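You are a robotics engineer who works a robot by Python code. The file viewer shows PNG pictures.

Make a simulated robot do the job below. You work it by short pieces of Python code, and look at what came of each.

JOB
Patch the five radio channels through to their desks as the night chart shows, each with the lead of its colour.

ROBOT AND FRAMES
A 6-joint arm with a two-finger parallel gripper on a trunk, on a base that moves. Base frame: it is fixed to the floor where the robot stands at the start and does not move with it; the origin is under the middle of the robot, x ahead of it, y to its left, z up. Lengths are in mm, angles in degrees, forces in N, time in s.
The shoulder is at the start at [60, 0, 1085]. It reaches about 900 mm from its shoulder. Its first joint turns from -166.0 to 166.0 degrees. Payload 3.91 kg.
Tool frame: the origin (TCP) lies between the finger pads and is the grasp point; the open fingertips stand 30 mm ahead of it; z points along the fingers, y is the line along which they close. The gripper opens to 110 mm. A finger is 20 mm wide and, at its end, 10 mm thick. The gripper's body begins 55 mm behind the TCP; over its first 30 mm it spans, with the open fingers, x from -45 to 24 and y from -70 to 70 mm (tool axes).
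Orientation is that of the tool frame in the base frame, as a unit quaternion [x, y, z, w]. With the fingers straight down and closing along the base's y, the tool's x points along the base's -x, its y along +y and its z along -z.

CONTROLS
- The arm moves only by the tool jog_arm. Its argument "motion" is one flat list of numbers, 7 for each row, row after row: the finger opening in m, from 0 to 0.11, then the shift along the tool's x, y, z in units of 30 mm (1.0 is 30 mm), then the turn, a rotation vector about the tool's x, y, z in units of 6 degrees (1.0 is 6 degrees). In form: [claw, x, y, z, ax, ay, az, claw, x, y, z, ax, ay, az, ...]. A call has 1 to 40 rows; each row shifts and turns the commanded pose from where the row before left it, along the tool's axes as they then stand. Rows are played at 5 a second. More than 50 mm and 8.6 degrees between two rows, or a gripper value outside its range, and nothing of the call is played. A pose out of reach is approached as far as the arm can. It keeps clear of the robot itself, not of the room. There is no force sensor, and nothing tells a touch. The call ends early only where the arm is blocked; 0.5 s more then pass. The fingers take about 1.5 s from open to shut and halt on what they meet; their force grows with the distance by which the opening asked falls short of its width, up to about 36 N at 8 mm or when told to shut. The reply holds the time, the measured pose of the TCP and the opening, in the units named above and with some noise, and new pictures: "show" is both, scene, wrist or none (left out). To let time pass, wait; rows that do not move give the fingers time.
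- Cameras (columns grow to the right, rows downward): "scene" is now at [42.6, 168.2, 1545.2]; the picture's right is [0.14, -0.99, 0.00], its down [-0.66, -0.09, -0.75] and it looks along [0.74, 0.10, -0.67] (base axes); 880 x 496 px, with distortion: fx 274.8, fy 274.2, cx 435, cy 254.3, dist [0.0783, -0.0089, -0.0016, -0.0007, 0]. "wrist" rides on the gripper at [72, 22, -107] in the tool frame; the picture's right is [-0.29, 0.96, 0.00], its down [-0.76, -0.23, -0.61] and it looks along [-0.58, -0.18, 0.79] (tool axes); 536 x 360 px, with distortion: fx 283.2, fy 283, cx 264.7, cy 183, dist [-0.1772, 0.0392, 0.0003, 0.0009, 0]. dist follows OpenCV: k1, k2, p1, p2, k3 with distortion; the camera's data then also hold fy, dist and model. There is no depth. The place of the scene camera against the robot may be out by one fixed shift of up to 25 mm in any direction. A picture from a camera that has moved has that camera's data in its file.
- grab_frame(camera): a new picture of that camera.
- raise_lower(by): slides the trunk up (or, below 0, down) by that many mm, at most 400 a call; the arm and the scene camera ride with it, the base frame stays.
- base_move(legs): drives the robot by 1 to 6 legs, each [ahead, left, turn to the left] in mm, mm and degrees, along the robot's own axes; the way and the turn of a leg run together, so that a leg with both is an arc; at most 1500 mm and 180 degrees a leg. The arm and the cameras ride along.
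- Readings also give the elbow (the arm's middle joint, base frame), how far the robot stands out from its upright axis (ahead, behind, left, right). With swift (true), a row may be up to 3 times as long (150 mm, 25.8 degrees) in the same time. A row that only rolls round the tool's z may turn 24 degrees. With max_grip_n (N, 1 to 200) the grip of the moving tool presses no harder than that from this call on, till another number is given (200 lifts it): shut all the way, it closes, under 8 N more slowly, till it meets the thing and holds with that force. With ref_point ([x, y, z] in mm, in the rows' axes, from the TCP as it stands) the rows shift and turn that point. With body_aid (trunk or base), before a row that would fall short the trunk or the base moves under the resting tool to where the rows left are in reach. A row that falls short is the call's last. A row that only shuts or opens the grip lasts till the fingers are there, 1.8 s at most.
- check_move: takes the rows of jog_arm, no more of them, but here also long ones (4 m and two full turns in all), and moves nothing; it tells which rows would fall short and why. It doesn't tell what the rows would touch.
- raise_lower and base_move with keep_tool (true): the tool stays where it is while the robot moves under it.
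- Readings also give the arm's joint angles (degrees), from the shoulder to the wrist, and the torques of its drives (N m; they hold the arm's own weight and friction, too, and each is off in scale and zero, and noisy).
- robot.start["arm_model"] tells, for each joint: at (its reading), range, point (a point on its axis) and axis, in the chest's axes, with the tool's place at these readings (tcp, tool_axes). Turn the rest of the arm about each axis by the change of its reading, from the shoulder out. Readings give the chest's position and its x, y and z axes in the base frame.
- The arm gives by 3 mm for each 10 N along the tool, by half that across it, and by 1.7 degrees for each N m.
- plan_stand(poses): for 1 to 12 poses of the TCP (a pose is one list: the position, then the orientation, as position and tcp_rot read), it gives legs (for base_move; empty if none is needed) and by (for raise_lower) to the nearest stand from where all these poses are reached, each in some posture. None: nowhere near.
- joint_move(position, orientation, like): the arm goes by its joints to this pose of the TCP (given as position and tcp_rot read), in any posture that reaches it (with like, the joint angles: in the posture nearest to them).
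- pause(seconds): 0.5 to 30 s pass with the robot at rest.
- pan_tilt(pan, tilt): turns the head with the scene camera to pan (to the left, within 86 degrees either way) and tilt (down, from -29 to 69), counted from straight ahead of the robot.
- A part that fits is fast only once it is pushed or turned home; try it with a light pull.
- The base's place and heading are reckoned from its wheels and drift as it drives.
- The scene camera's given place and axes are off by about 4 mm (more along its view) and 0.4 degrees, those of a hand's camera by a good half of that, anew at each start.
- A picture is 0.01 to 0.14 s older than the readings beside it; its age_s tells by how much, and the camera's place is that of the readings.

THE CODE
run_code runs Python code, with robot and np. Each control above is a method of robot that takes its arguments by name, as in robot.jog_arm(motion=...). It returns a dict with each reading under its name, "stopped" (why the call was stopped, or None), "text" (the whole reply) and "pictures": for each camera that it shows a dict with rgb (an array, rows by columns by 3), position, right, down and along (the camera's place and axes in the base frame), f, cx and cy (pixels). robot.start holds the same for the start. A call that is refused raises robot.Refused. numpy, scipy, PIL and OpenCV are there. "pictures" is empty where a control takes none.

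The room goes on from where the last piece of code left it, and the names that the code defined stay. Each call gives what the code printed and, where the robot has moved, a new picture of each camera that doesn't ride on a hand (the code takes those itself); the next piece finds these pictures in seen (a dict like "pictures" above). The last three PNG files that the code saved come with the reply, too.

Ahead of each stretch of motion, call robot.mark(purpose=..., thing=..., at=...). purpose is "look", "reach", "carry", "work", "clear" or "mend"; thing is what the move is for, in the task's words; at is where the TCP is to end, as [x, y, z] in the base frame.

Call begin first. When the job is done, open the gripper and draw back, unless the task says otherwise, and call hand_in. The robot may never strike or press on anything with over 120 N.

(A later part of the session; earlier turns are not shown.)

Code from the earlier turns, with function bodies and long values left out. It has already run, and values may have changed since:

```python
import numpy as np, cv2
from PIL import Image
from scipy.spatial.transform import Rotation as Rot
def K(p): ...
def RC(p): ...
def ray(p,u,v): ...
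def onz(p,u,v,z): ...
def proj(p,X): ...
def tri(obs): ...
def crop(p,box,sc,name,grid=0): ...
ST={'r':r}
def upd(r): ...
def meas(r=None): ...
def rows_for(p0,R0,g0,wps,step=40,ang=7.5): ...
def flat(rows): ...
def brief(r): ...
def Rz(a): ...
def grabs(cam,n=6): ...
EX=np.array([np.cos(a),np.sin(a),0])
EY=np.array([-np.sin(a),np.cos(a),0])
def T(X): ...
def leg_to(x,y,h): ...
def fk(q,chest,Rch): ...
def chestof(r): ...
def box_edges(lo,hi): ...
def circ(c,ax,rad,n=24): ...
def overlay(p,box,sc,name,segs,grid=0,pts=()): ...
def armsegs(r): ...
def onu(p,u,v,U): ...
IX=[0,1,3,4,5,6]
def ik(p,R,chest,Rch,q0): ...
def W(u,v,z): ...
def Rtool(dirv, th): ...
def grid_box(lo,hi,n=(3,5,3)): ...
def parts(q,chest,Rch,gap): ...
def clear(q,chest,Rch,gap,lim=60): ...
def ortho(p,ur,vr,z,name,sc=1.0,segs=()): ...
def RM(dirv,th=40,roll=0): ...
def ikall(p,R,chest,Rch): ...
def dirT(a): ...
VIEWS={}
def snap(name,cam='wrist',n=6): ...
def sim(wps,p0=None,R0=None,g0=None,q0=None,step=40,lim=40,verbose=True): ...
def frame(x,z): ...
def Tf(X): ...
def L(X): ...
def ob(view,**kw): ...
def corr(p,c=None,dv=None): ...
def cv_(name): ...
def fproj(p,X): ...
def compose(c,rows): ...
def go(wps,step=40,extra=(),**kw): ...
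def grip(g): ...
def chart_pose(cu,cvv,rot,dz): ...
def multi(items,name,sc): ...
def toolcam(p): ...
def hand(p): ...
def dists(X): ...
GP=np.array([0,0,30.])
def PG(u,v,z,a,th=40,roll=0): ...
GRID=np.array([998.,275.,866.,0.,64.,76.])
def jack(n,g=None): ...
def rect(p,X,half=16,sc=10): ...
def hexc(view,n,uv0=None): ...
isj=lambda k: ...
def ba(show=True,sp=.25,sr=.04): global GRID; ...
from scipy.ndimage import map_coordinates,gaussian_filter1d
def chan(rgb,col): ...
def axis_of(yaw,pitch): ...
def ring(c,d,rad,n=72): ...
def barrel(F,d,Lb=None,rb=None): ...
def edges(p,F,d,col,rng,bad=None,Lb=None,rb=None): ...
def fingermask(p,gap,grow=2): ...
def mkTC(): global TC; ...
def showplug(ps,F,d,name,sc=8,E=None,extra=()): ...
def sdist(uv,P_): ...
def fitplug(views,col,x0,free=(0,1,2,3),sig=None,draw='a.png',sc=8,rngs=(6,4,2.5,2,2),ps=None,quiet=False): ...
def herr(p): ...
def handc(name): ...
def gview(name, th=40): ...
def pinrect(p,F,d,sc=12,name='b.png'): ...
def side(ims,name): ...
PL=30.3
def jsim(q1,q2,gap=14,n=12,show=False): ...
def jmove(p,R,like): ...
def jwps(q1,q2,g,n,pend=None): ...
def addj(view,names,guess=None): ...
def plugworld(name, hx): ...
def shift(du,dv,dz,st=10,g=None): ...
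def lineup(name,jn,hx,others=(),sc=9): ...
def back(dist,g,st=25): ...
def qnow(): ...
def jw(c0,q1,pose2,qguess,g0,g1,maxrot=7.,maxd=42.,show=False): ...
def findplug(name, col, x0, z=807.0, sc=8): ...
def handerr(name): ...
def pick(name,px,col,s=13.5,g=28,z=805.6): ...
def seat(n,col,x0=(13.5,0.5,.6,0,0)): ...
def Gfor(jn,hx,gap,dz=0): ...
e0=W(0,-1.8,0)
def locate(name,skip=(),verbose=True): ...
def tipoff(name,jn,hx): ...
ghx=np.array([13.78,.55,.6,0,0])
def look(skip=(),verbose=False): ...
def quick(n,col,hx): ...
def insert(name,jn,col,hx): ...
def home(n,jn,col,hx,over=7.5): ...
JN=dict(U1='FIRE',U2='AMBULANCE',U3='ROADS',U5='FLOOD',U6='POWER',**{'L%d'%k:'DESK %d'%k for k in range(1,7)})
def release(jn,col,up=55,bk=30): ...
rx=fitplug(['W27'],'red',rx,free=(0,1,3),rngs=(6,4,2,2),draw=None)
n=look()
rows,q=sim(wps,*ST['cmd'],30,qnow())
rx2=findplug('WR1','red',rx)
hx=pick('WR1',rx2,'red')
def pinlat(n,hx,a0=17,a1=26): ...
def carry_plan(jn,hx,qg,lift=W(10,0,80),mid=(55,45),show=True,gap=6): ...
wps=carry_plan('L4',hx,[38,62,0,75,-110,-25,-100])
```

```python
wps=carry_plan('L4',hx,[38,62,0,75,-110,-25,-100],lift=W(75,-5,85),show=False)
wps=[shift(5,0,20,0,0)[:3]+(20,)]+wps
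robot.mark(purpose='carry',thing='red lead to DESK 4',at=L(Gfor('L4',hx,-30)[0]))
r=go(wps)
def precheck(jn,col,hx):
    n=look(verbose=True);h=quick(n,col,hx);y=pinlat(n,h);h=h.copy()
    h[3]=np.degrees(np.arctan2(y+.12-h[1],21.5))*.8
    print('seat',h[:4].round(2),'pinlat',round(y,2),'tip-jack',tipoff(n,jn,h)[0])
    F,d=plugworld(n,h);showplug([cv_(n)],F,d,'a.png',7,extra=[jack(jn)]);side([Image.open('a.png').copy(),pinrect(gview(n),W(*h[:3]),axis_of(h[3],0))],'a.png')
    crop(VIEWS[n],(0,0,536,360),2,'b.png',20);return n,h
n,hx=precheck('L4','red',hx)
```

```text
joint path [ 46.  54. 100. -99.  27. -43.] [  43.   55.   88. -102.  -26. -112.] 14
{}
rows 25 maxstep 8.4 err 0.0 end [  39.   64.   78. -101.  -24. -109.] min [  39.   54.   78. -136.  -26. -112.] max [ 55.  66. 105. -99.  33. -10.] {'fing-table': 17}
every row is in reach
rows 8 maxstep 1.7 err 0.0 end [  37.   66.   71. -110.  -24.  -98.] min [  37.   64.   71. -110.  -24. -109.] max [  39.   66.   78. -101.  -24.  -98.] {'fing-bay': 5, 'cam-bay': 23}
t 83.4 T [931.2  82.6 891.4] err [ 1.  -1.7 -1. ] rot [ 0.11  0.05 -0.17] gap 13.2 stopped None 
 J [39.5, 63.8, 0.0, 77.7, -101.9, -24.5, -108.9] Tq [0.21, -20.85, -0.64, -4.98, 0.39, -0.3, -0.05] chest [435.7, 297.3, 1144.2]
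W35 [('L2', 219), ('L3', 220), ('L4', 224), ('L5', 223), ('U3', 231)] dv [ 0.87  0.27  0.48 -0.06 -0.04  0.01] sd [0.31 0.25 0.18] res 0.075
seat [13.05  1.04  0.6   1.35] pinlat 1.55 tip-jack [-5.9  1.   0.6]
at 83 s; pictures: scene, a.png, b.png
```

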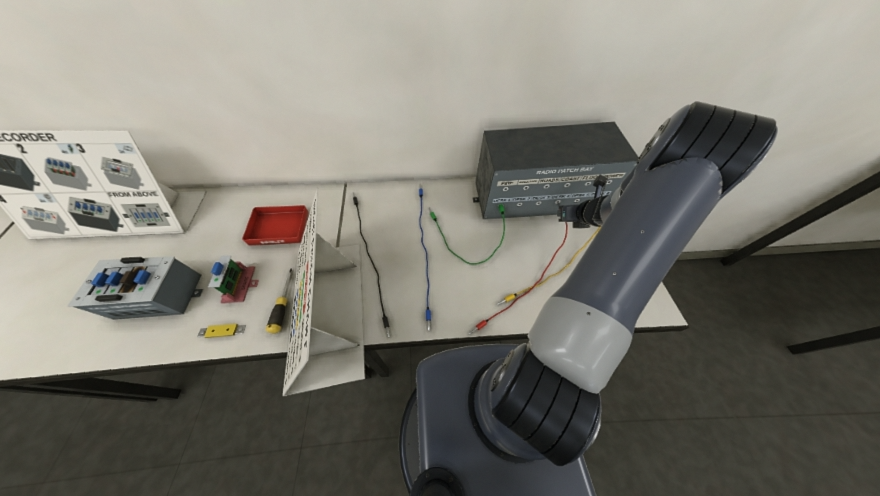

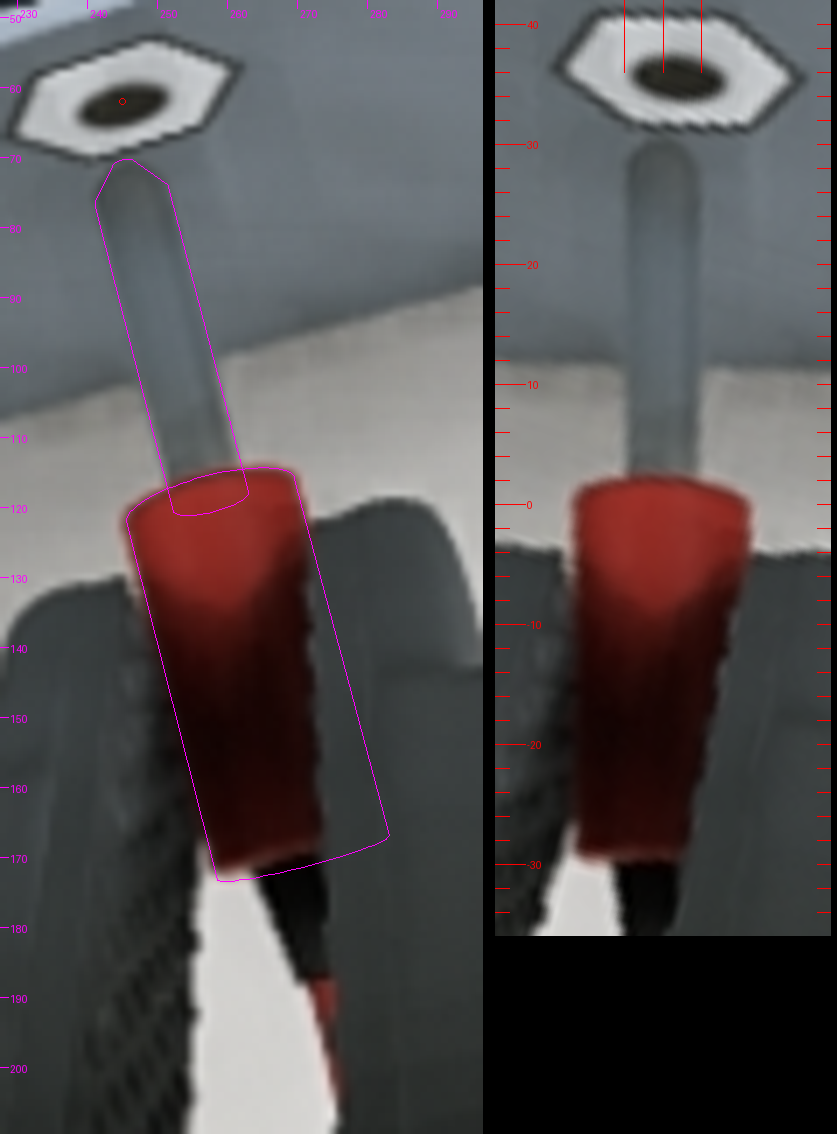

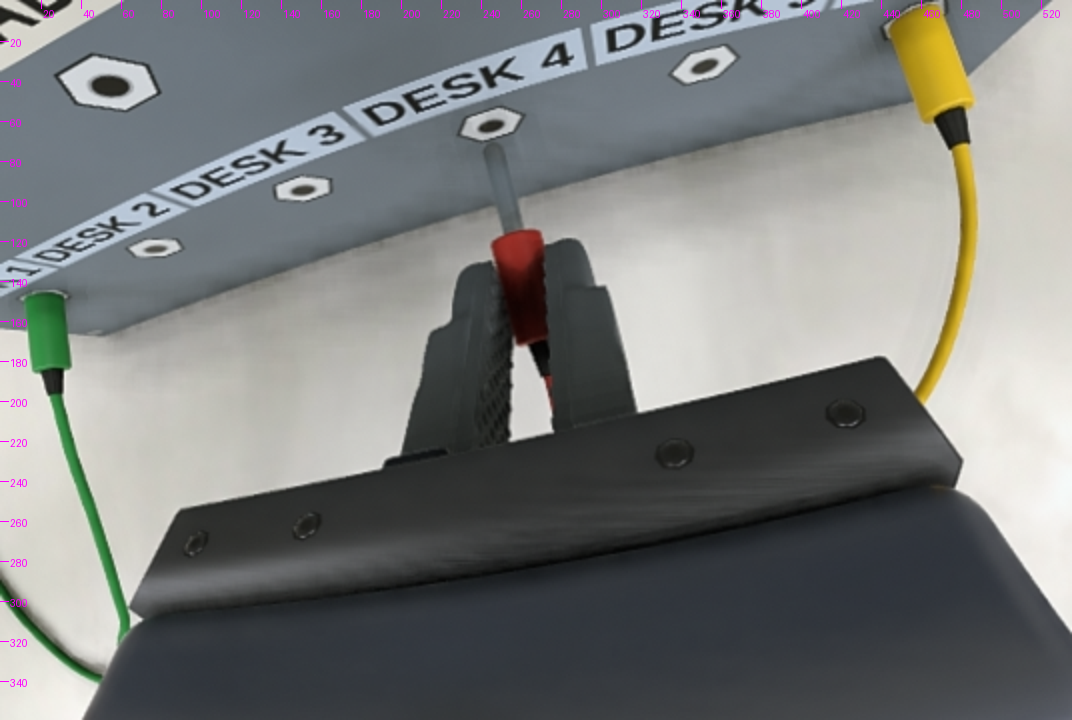

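```python
def insert(name,jn,col,hx):
    t=tipoff(name,jn,hx)[1];cv,cz=-t[1],-(t[2]+.3)
    robot.mark(purpose='work',thing='%s plug into %s'%(col,JN[jn]),at=L(ST['cmd'][0]+(PL-t[0])*EX))
    F,d=plugworld(name,hx);ax=Rz(GRID[3]).apply(EX);rv=np.cross(d,ax)
    if np.linalg.norm(rv)<np.radians(.7): rv*=0
    Q=Rot.from_rotvec(rv);p,R=ST['cmd'];lever=F+PL*d-handc(name)[0];p=p+lever-Q.apply(lever);R=Q*R
    go([(p+W(-t[0]-1.5,cv,cz),R,0,2.5),(p+W(-t[0]+6,cv,cz),R,0,2.5)])
    n=look((jn,));h2=quick(n,col,hx);t=tipoff(n,jn,h2);print('entered',t[0],'seat',h2[:2].round(2))
    if t[1][0]<4 or abs(h2[0]-hx[0])>1 or np.abs(t[1][1:]).max()>1.6:
        lineup(n,jn,h2);print('NOT ENTERED');return False
    return home(n,jn,col,hx)
ok=insert(n,'L4','red',hx);print(ok)
```

```text
t 84.8 T [941.4  83.7 892.9] err [-0.6 -1.3  1.4] rot [ 0.28 -0.05 -0.08] gap 13.2 stopped None 
 J [38.4, 64.5, 0.0, 76.2, -102.4, -23.1, -105.9] Tq [0.42, -19.53, -0.63, -5.42, 0.21, -0.12, 0.03] chest [435.5, 297.5, 1144.2]
entered [ 5.1  0.  -0.4] seat [13.06  1.12]
t 86.7 T [967.9  83.8 892.9] err [-6.9 -1.2  1.4] rot [ 0.28 -0.69  0.01] gap 13.2 stopped None 
 J [36.5, 66.4, 0.0, 70.7, -112.2, -22.8, -94.0] Tq [-6.49, -24.18, -0.68, -13.3, 1.53, -0.25, 0.05] chest [433.1, 297.5, 1143.9]
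pressed [30.2  0.2 -0.3] seat [12.97  1.08] lag 6.9
t 88.2 T [967.6  83.8 892.4] err [ 1.7 -1.3  0.9] rot [ 0.17 -0.04 -0.12] gap 13.2 stopped None 
 J [36.8, 66.2, 0.0, 71.4, -109.1, -22.9, -97.3] Tq [1.66, -21.15, -0.65, -4.16, 0.14, 0.08, 0.01] chest [435.4, 298.8, 1143.3]
pulled [30.1  0.3 -0.2] seat [12.98  1.12] lag -1.7
True
at 88 s; pictures: scene, a.png
```

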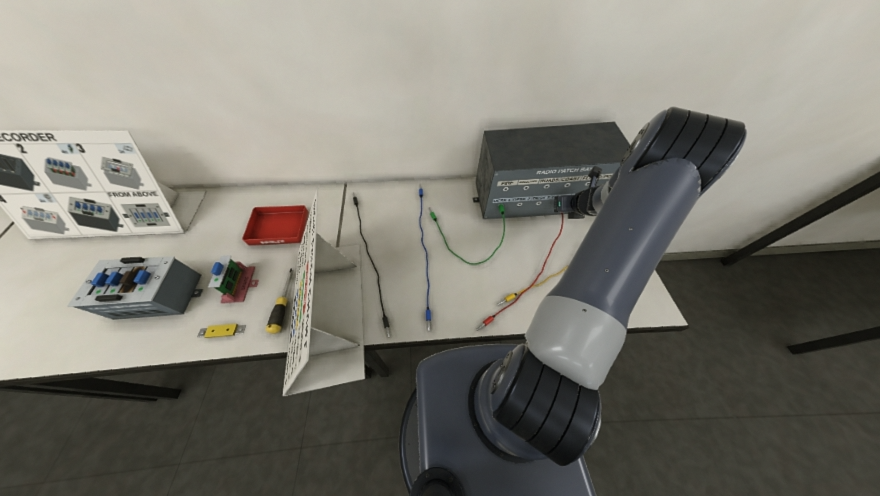

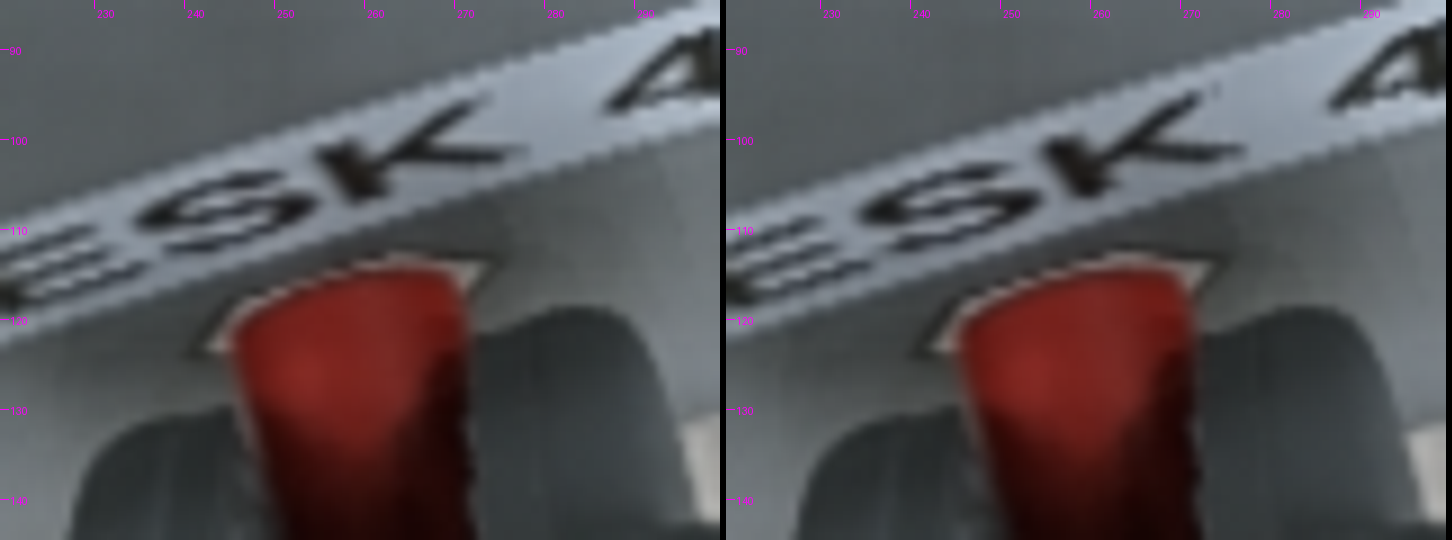

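```python
release('L4','red',60,35)
n=look();crop(VIEWS[n],(0,0,536,360),2,'b.png',20)
ch=chestof(ST['r'])
bx=fitplug(['W17','W18'],'blue',[1157,542,807,0,0],free=(0,1,3),rngs=(6,4,2,2))
print(qnow()[IX].round())
for nm,ps in dict(A=PG(900,300,960,0),B=PG(950,470,950,0),C=PG(bx[0]-14,bx[1],855,bx[3]),D=PG(bx[0]-14,bx[1],806,bx[3]),E=PG(1080,530,940,0),F=PG(960,450,1040,0),G=PG(905,310,1020,0),H=Gfor('L2',hx,55,45),I=Gfor('L2',hx,-30)).items():
    print(nm,[q[IX].round().astype(int).tolist() for q in ikall(*ps,*ch)])
```

```text
t 90.7 T [930.8  84.4 952.1] err [-0.  -0.6  0.6] rot [ 0.28 -0.09 -0.09] gap 30.1 stopped None 
 J [39.2, 56.2, 0.0, 79.8, -113.2, -25.0, -94.8] Tq [-0.14, -19.85, -0.73, -5.95, 0.27, 0.02, 0.03] chest [434.9, 298.9, 1143.3]
blue [1154.66, 541.42, 807.0, 1.14, 0.0, 30.0, 7.0] n [65, 71] rms 0.23
[  39.   56.   80. -112.  -25.  -96.]
A [[17, 39, 110, -51, -13, -142], [17, 39, 110, 129, 13, 38]]
B [[-10, 44, 102, -127, 9, -44], [-10, 44, 102, 53, -9, 136]]
C [[-13, 76, 51, -31, 16, -141], [-13, 76, 51, 149, -16, 40]]
D [[-13, 82, 47, -36, 14, -135], [-13, 82, 47, 144, -14, 45]]
E [[-14, 59, 71, -40, 15, -130], [-14, 59, 71, 140, -15, 50]]
F [[-7, 33, 99, -30, 10, -144], [-7, 33, 99, 149, -10, 36]]
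G [[15, 30, 109, -102, -9, -89], [15, 30, 109, 78, 9, 91]]
H [[29, 49, 103, -66, -20, -138], [29, 49, 103, 114, 20, 42]]
I [[24, 61, 86, -75, -16, -124], [24, 61, 86, 105, 15, 56]]
at 91 s; pictures: scene, b.png, a.png
```

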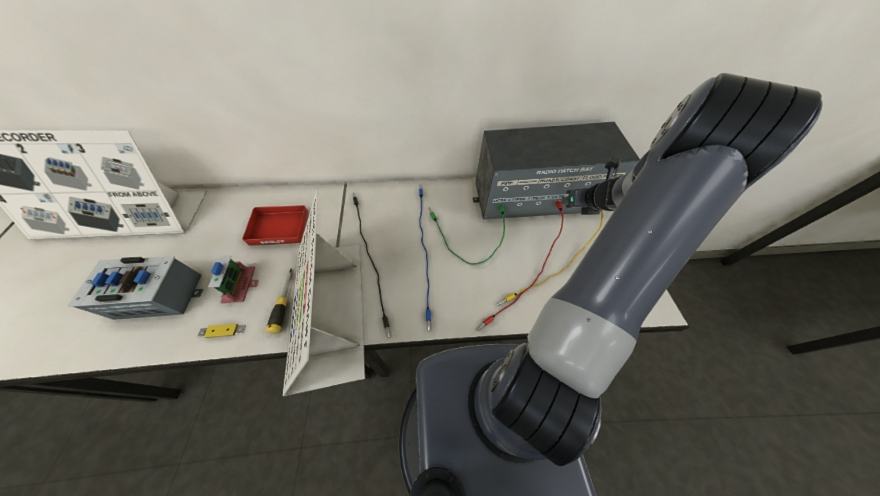

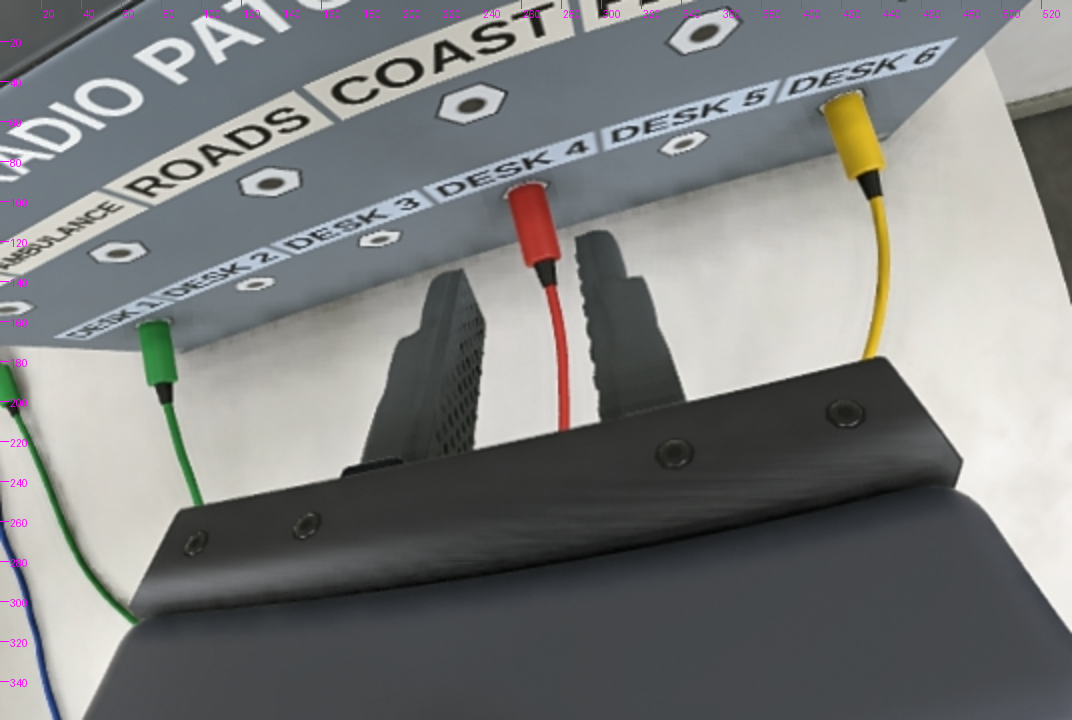

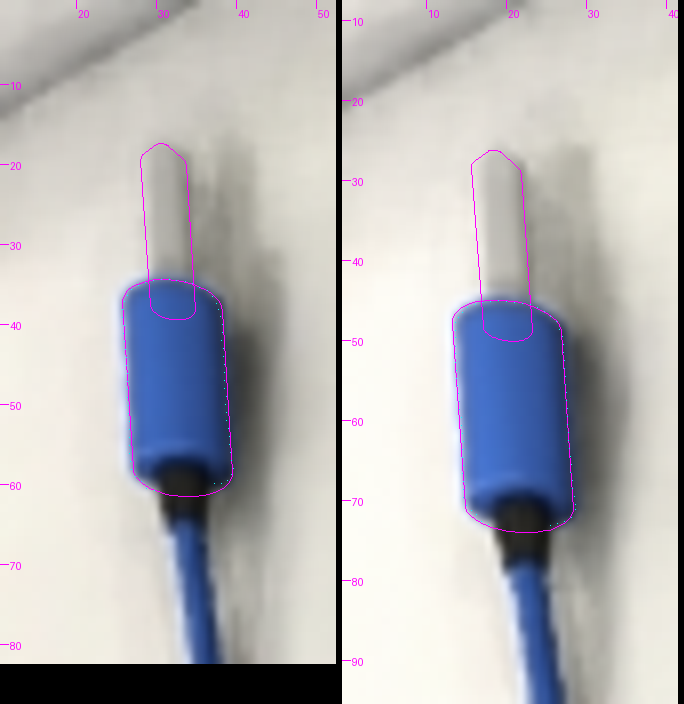

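```python
from scipy.interpolate import PchipInterpolator
def Q(l): return np.array([l[0],l[1],0,l[2],l[3],l[4],l[5]],float)
def qik(pose,l):
    q,e=ik(*pose,*chestof(ST['r']),Q(l) if len(l)==6 else l);assert e<.5,e;return q
def jspline(qs,g0,g1,maxrot=7.,maxd=42.,maxq=8.5,show=True,N=None):
    ch=chestof(ST['r']);qs=np.array(qs);P_=[fk(q,*ch)[0] for q in qs]
    s_=np.r_[0,np.cumsum([max(np.linalg.norm(b_-a_)/40,np.abs(qb-qa).max()/8) for a_,b_,qa,qb in zip(P_,P_[1:],qs,qs[1:])])]
    f=PchipInterpolator(s_,qs);ts=np.linspace(0,s_[-1],500);F_=[fk(f(t),*ch) for t in ts];RR=Rot.from_matrix([x[1] for x in F_]);PP=np.array([x[0] for x in F_]);QQ=f(ts)
    c=np.r_[0,np.cumsum(np.max([np.linalg.norm(np.diff(PP,axis=0),axis=1)/maxd,np.degrees((RR[:-1].inv()*RR[1:]).magnitude())/maxrot,np.abs(np.diff(QQ,axis=0)).max(1)/maxq],0))]
    n=int(np.ceil(c[-1]));out=[];worst={}
    for i in range(1,n+1):
        t=np.interp(c[-1]*i/n,c,ts);q=f(t);tc,Rt,_,_=fk(q,*ch);out.append((tc,Rot.from_matrix(Rt),g0+(g1-g0)*i/n,49))
        for k,v in clear(q,*ch,max(g0,g1,14),50).items(): worst[k]=min(worst.get(k,999),v)
        if show and (i%2==0 or i==n):
            G=tc+Rt@GP;d=Rt@np.array([.766,0,.643]);print('  ',Tf(G).round(),'dir',round(np.degrees(np.arctan2(d@EY,d@EX))),'pitch',round(np.degrees(np.arcsin(d[2]))),q[IX].round(),'' if N is None else round(np.linalg.norm(G-W(*N))))
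    print('rows',n,worst);return out
def verify(wps,g=None):
    rows,q=sim(wps,*ST['cmd'],ST['g'] if g is None else g,qnow())
    if len(rows)<=40: print(robot.check_move(motion=flat(rows))['text'])
    return q
qC=qik(PG(bx[0]-14,bx[1],855,bx[3]),[-13,76,51,-31,16,-141])
wps=jspline([qnow(),Q([17,41,109,-78,-12,-115]),Q([-8,48,98,-50,4,-122]),qC],30,28)
verify(wps);
```

```text
[920. 160. 935.] dir 0 pitch -2 [  34.   49.   93. -104.  -22. -102.] 
   [892. 237. 938.] dir 1 pitch -4 [  27.   44.  104.  -92.  -18. -109.] 
   [887. 312. 937.] dir 1 pitch -6 [  16.   41.  109.  -77.  -11. -115.] 
   [912. 388. 930.] dir 1 pitch -7 [   3.   43.  106.  -64.   -4. -118.] 
   [938. 462. 915.] dir 1 pitch -8 [  -8.   47.   99.  -51.    3. -122.] 
   [1006.  496.  892.] dir -2 pitch -8 [ -11.   57.   83.  -40.   10. -129.] 
   [1076.  523.  872.] dir -1 pitch -4 [ -13.   67.   67.  -34.   14. -135.] 
   [1141.  541.  855.] dir 1 pitch 0 [ -13.   76.   51.  -31.   16. -141.] 
rows 16 {'fing-table': 49}
rows 16 maxstep 8.2 err 0.0 end [ -13.   76.   51.  -31.   16. -141.] min [ -13.   41.   51. -112.  -25. -141.] max [ 39.  76. 109. -31.  16. -96.] {}
every row is in reach
at 91 s; pictures: scene
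```

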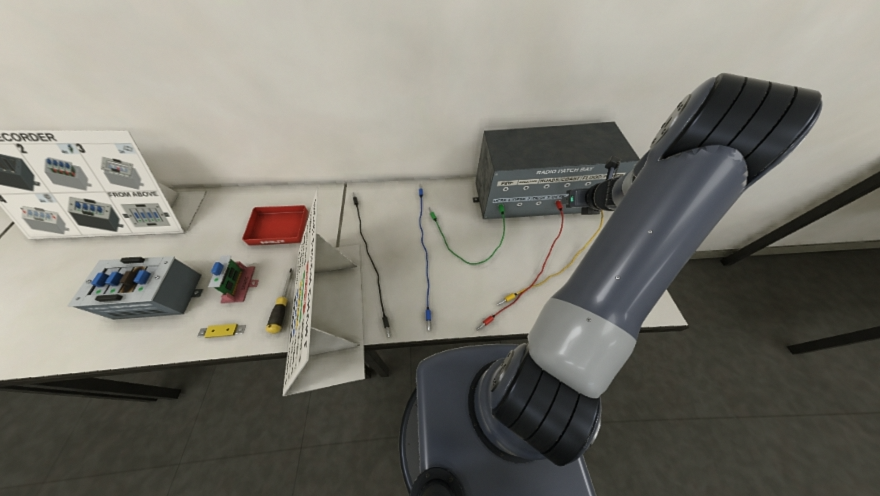

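```python
robot.mark(purpose='reach',thing='blue lead, far plug',at=L(PG(bx[0]-13.5,bx[1],806,bx[3])[0]))
r=go(wps)
snap('WB1');bx2=findplug('WB1','blue',bx);crop(VIEWS['WB1'],(0,0,536,360),2,'b.png',20);print(Tf(handerr('WB1')))
```

```text
t 94.4 T [1120.9  540.   879.2] err [-0.5 -1.   1.2] rot [ 0.02 -0.21 -0.03] gap 28.3 stopped None 
 J [-12.9, 75.7, 0.0, 51.1, -29.9, 16.1, -141.3] Tq [0.55, -22.9, -0.62, -7.15, -0.16, -0.73, 0.0] chest [435.8, 299.3, 1144.6]
blue [1154.58, 542.48, 807.0, 0.1, 0.0, 30.0, 7.0] n [107] rms 0.33
[-1.4 -0.6  1.2]
at 94 s; pictures: scene, a.png, b.png
```

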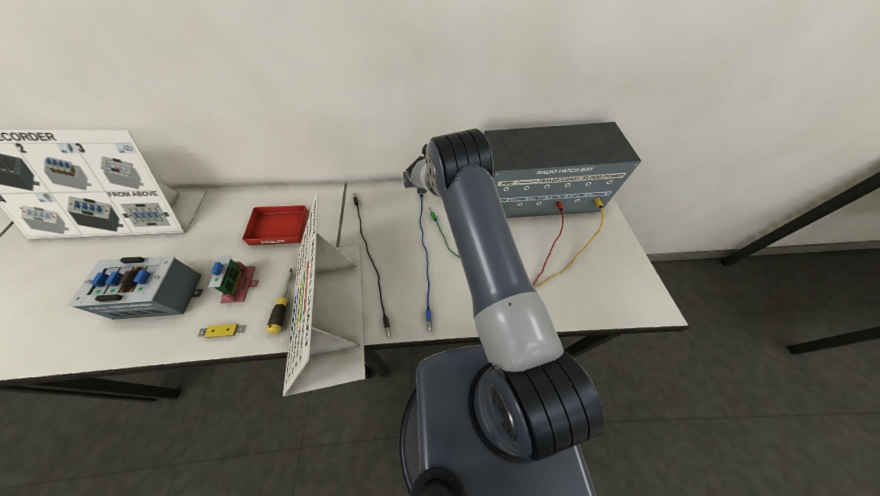

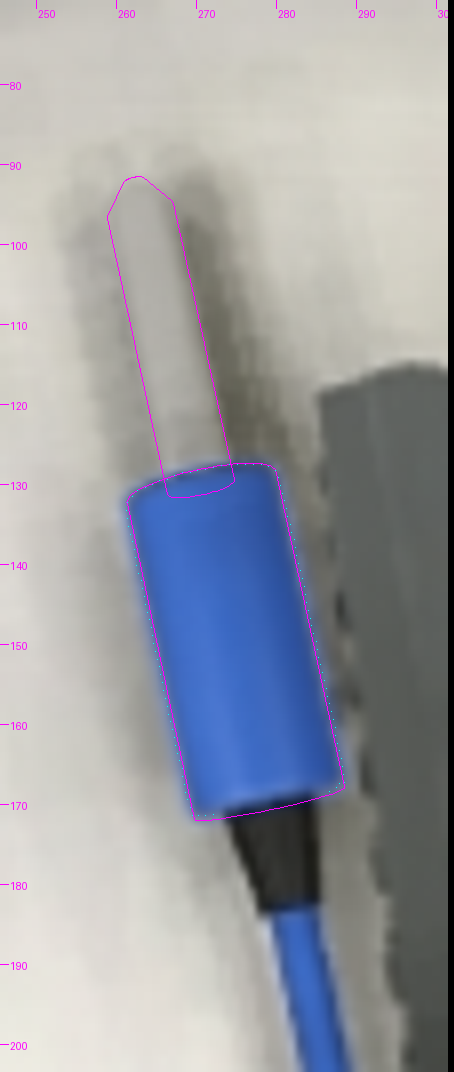

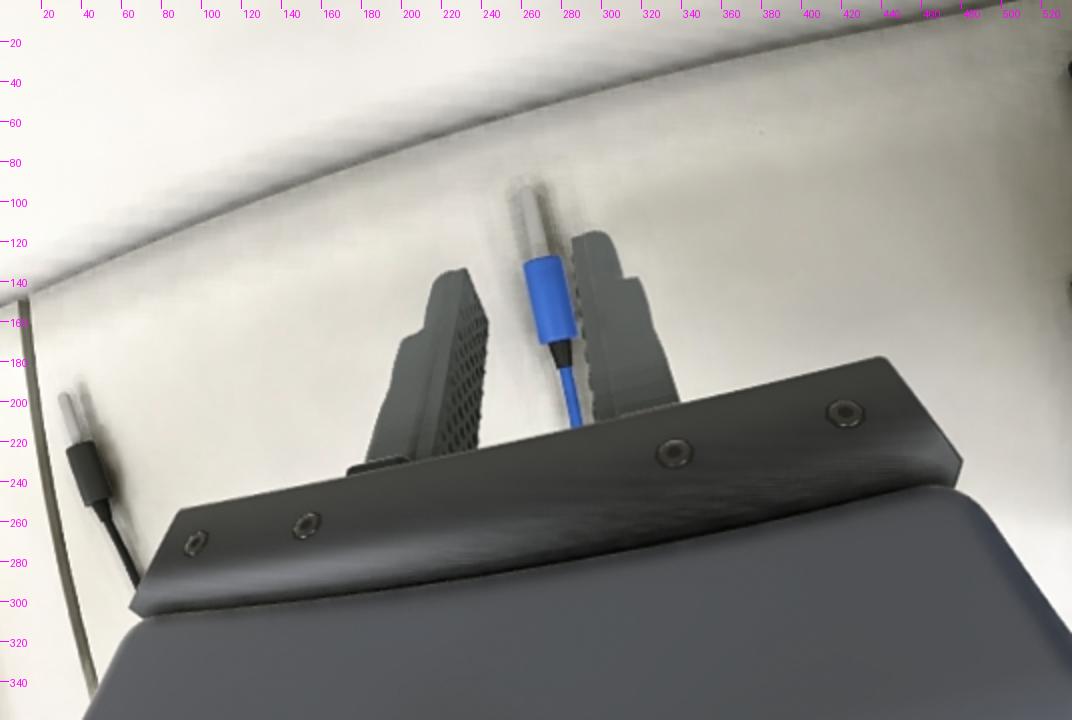

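```python
hx=pick('WB1',bx2,'blue',z=805.3)
qs=[qnow(),qik(PG(1110,538,915,0),[-13,62,65,-35,15,-135]),qik(PG(975,460,1050,0),[-7,33,99,-30,10,-144]),Q([16,31,108,-58,-10,-133]),qik(Gfor('L2',hx,50,45),[29,49,103,-66,-20,-138])]
w2=jspline(qs,0,0,N=(652,538,807))
pz=Gfor('L2',hx,6);wps=w2+[(pz[0]-e0+W(-14,0,6),pz[1],0,26),(pz[0]-e0,pz[1],0,7)]
q=verify(wps,14);sim([(*Gfor('L2',hx,-30),14,5)],*pz,14,q);
```

```text
t 96.3 T [1123.7  543.9  829.6] err [0.5 0.8 1.3] rot [ 0.07  0.04 -0.06] gap 13.5 stopped None 
 J [-13.3, 82.6, 0.0, 46.1, -36.8, 15.0, -133.3] Tq [-0.98, -21.75, -0.54, -5.1, 0.0, -0.4, -0.02] chest [436.2, 299.5, 1145.2]
G [1143.5  542.9  805.8] wanted [1141.1  542.5  807. ]
blue [13.45, 0.83, 0.6, 0.0, 0.0, 30.0, 7.0] n [38] rms 0.23
   [1124.  541.  883.] dir 0 pitch 0 [ -14.   71.   57.  -36.   16. -134.] 478
   [1090.  532.  954.] dir 0 pitch 0 [ -13.   59.   69.  -34.   16. -136.] 462
   [1048.  510. 1018.] dir 1 pitch 1 [ -12.   46.   80.  -30.   15. -142.] 449
   [ 990.  473. 1054.] dir 1 pitch 1 [  -9.   35.   93.  -27.   13. -147.] 424
   [ 955.  405. 1038.] dir -2 pitch 1 [  -2.   32.  101.  -34.    7. -143.] 404
   [ 938.  331. 1036.] dir -2 pitch 5 [   9.   31.  107.  -50.   -4. -136.] 421
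   [ 923.  261. 1023.] dir -1 pitch 7 [  21.   34.  107.  -62.  -14. -133.] 444
   [910. 225. 952.] dir 0 pitch 2 [  27.   44.  105.  -66.  -18. -135.] 431
   [905. 210. 914.] dir 0 pitch 0 [  29.   50.  102.  -67.  -20. -137.] 427
rows 17 {'fing-table': 39}
rows 22 maxstep 8.1 err 0.0 end [  26.   59.   93.  -62.  -18. -139.] min [ -14.   31.   46.  -67.  -20. -147.] max [  29.   83.  108.  -27.   16. -132.] {'fing-table': 39}
every row is in reach
rows 8 maxstep 1.9 err 0.0 end [  25.   61.   86.  -74.  -16. -125.] min [  25.   59.   86.  -74.  -18. -139.] max [  26.   61.   93.  -62.  -16. -125.] {'fing-bay': 6, 'cam-bay': 24}
at 96 s; pictures: scene, a.png
```

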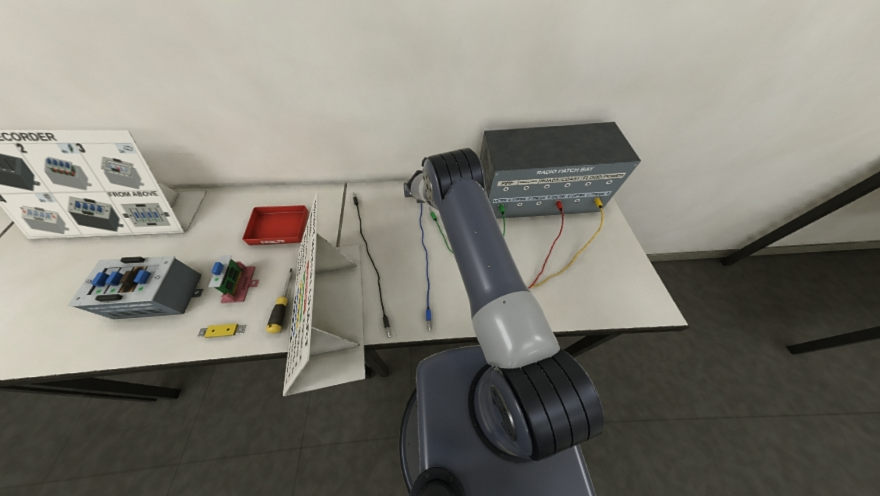

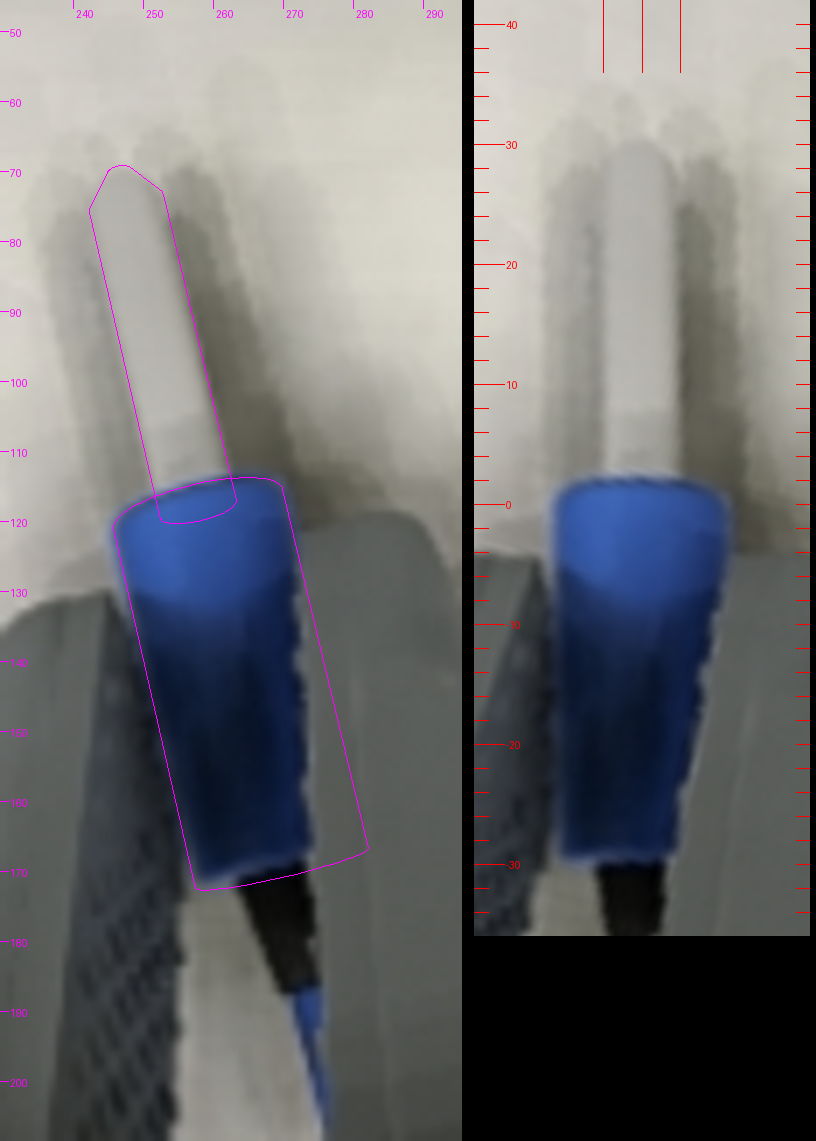

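```python
robot.mark(purpose='carry',thing='blue lead to DESK 2',at=L(Gfor('L2',hx,-30)[0]))
r=go(wps)
n,hx=precheck('L2','blue',hx)
```

```text
t 99.1 T [ 924.7  352.1 1060.8] err [ -4.9 139.8 168.4] rot [-3.41  4.05  0.71] gap 13.4 stopped None 
 J [5.8, 31.2, 0.0, 104.9, -27.0, -0.2, -156.0] Tq [-0.23, -13.63, -0.58, -6.18, 0.03, -0.77, 0.02] chest [436.0, 299.1, 1145.2]
W40 [('L2', 224), ('L3', 232), ('U1', 225), ('U2', 230), ('U3', 232)] dv [ 0.77 -0.19  0.16 -0.03  0.04 -0.04] sd [0.51 0.55 0.7 ] res 0.125
seat [13.42  0.78  0.6   0.3 ] pinlat 0.8 tip-jack [-10.8 135.9 172.3]
at 100 s; pictures: scene, a.png, b.png
```

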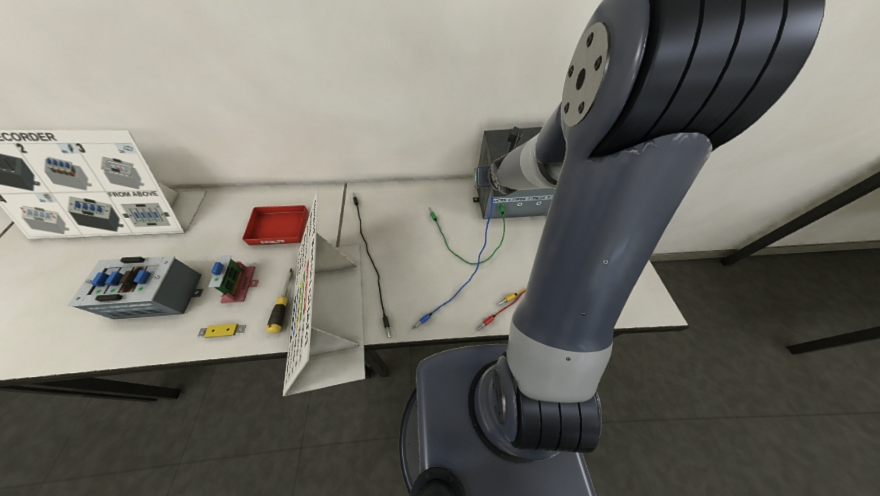

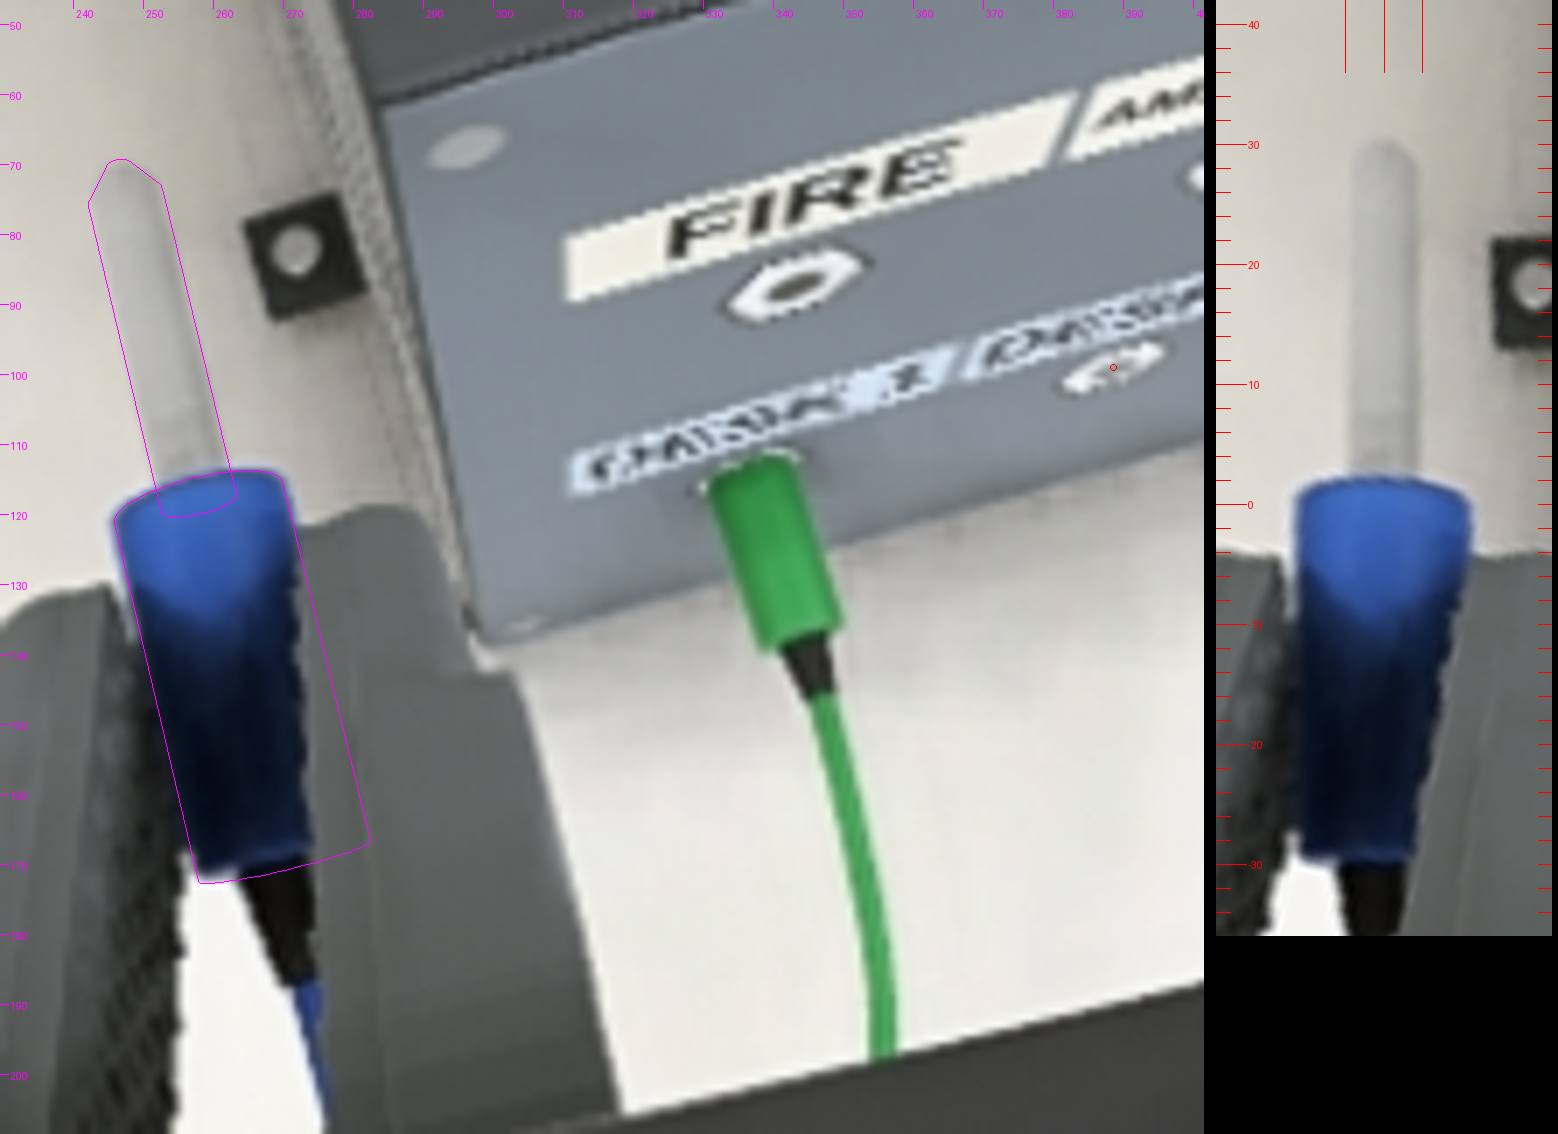

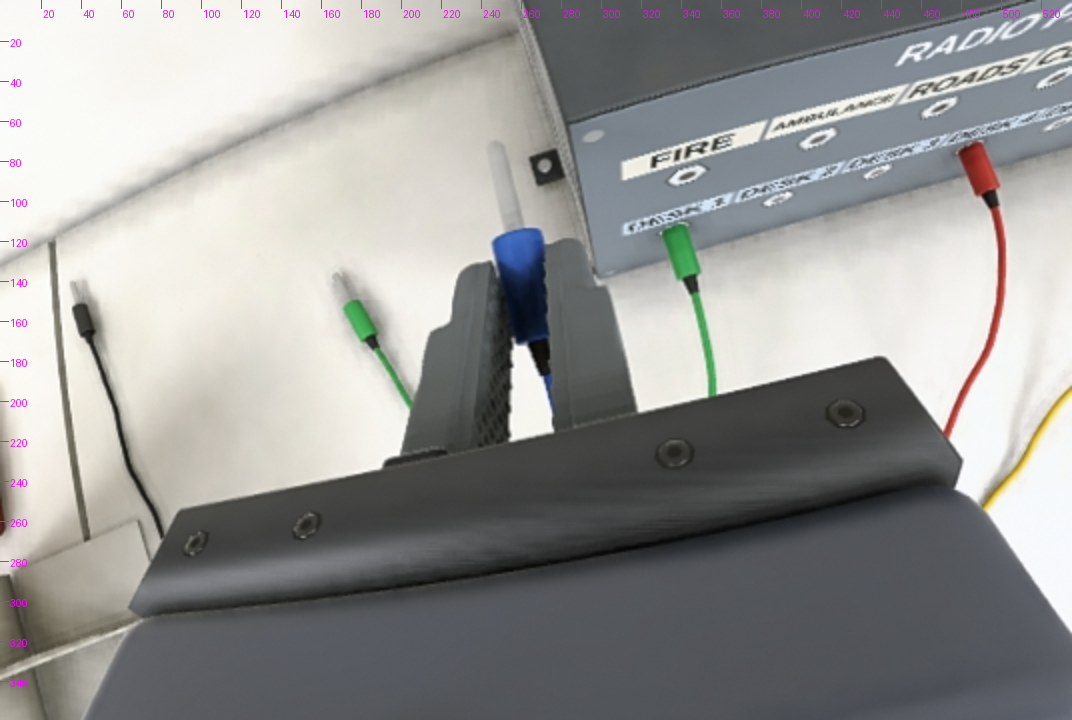

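```python
print(ST['r']['text'])
for i,w in enumerate(wps[8:14]): print(i+9,Tf(w[0]),np.degrees((w[1].inv()*hand(VIEWS[n])[1]).as_rotvec()).round(2))
print(Tf(hand(VIEWS[n])[0]))
```

```text
t: 99.1
position: [982.4, 117.9, 1060.8]
tcp_rot: [0.918, -0.128, 0.369, 0.071]
finger_gap: 13.4
joint angles: [5.8, 31.2, 0.0, 104.9, -27.0, -0.2, -156.0]
joint torques: [-0.23, -13.63, -0.58, -6.18, 0.03, -0.77, 0.02]
elbow: [642.5, 231.6, 1470.9]
out of reach, approached as far as the arm can: row 12 (row 12: joint 6 at its end (1 is at the shoulder); short by 21.0 mm and 1.0 degrees)
joints allow a turn about the tool's z of: [360.0, -150.0]
trunk travel left (down, up): [-584.0, 6.0]
robot x, y, heading: [431.0, 299.6, -12.9]
stands out: [603.0, 296.0, 296.0, 296.0]
chest position: [436.0, 299.1, 1145.2]
chest axes: [[0.9736, -0.2281, -0.0007], [0.2281, 0.9736, -0.0003], [0.0008, 0.0002, 1.0]]
head pan, tilt: [-4.9, 58.1]
9 [ 945.9  443.8 1066.6] [-2.69  4.31  0.3 ]
10 [ 935.3  405.9 1060.7] [-1.26  3.07 -0.1 ]
11 [ 926.6  367.6 1058.2] [-0.5   1.12 -0.06]
12 [ 917.1  332.6 1057.2] [-0.52 -0.75  0.22]
13 [ 907.4  295.9 1058.8] [-0.88 -2.77  0.69]
14 [ 901.4  262.  1043.5] [-1.12 -2.79  1.12]
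[ 923.6  351.  1060.7]
at 100 s; pictures: none, as the robot has not moved
```

```python
_go=go
def go(*a,**k):
    r=_go(*a,**k)
    if 'out of reach' in r['text'] or r['stopped']:
        print(r['text']);raise RuntimeError('move fell short')
    return r
hm=meas();hc=hand(VIEWS[n]);ST['cmd']=((hm[0]+hc[0])/2-W(0,-1,0),Rot.concatenate([hm[1],hc[1]]).mean())
qa=np.array(ST['r']['joint angles']);t_,R_,_,_=fk(qa,*chestof(ST['r']));print(Tf(t_-ST['cmd'][0]),np.degrees((Rot.from_matrix(R_).inv()*ST['cmd'][1]).as_rotvec()).round(2))
qs=[qa,Q([9,32.5,108,-31,-7,-155]),Q([19,37,109,-50,-15,-146]),qik(Gfor('L2',hx,55,45),[29,49,103,-66,-20,-138])]
w2=jspline(qs,0,0,N=(652,538,807),maxq=6)
rows=rows_for(*ST['cmd'],0,w2);print(robot.check_move(motion=flat(rows))['text'])
for w in w2[:4]: print(Tf(w[0]+w[1].apply(GP)))
```

```text
[ 1.3 -1.1  1.1] [-0.05  0.01  0.02]
   [ 934.  322. 1020.] dir -1 pitch 6 [  11.   33.  108.  -35.  -10. -154.] 414
   [ 924.  292. 1004.] dir 0 pitch 6 [  17.   36.  109.  -45.  -14. -148.] 416
   [909. 257. 970.] dir 1 pitch 3 [  23.   40.  108.  -56.  -17. -143.] 414
   [900. 210. 914.] dir 0 pitch 0 [  30.   49.  103.  -65.  -20. -139.] 425
rows 8 {}
every row is in reach
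[ 937.   340.3 1028.4]
[ 933.5  322.2 1020.4]
[ 929.4  307.  1013. ]
[ 923.5  292.5 1003.7]
at 100 s; pictures: scene
```

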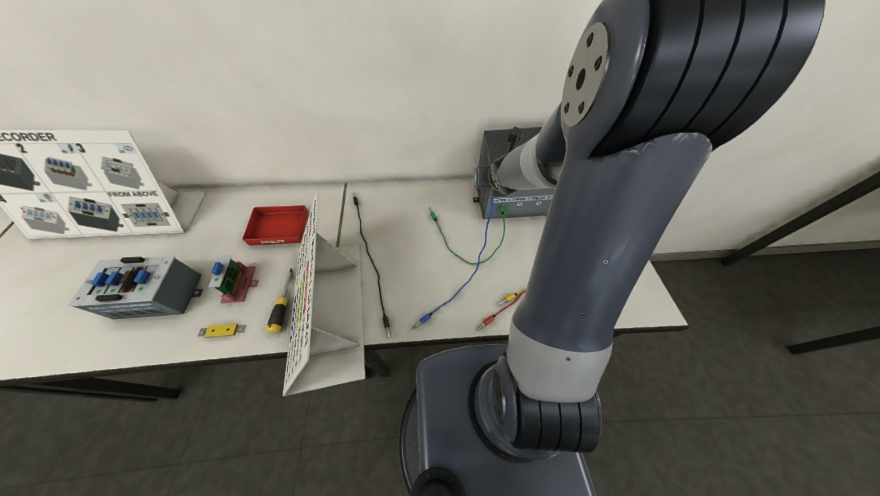

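```python
r=go(w2)
n=look(verbose=True);print(Tf(herr(VIEWS[n])[0]),herr(VIEWS[n])[1].round(2),tipoff(n,'L2',hx)[0])
```

```text
t 102.0 T [880.8 208.6 936.5] err [ 0.2 -1.9 -0.9] rot [-0.04 -0.29  0.14] gap 13.4 stopped None 
 J [29.5, 49.1, 0.0, 102.9, -66.0, -19.6, -138.1] Tq [-0.09, -16.89, -0.67, -4.0, 0.15, -0.55, 0.01] chest [435.6, 298.4, 1144.5]
W41 [('L2', 223)] dv [ 0.17 -0.53 -0.29  0.02  0.    0.  ] sd [0.52 0.87 1.34] res 0.025
[-2.  -2.5 -0.5] [ 0.06  0.18 -0.11] [-56.6  -2.7  44.6]
at 102 s; pictures: scene
```

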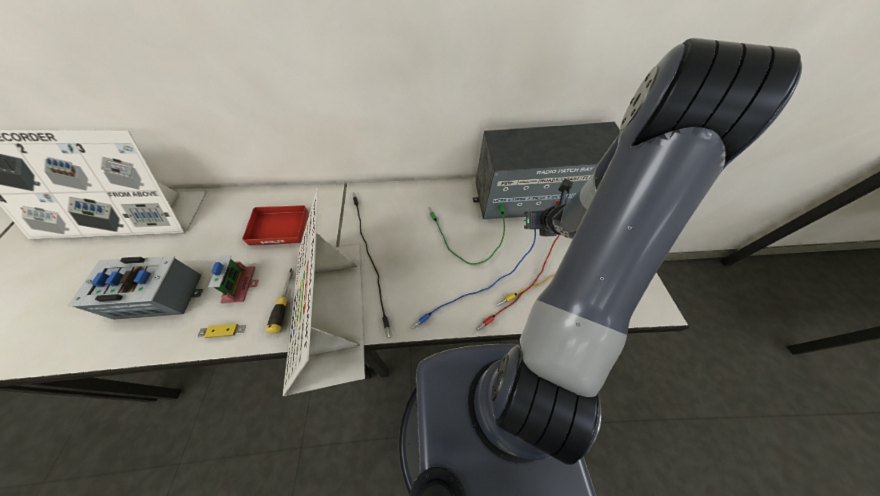

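```python
pz=Gfor('L2',hx,6)
r=go([(pz[0]-e0+W(-14,0,6),pz[1],0,26),(pz[0]-e0,pz[1],0,7)])
n,hx=precheck('L2','blue',hx)
```

```text
t 103.6 T [927.8 212.4 890. ] err [-1.8  0.1 -2.4] rot [-0.12 -0.42 -0.02] gap 13.4 stopped None 
 J [26.0, 58.8, 0.0, 93.1, -61.0, -18.0, -140.1] Tq [0.43, -18.33, -0.63, -4.24, 0.2, -0.77, -0.05] chest [435.7, 298.4, 1144.5]
W42 [('L2', 217), ('L3', 222), ('U1', 226)] dv [ 1.79  0.44  0.23 -0.03  0.03  0.02] sd [0.38 0.27 0.2 ] res 0.075
seat [13.42  0.81  0.6   0.45] pinlat 0.9 tip-jack [-8.3  1.6 -2.3]
at 104 s; pictures: scene, a.png, b.png
```

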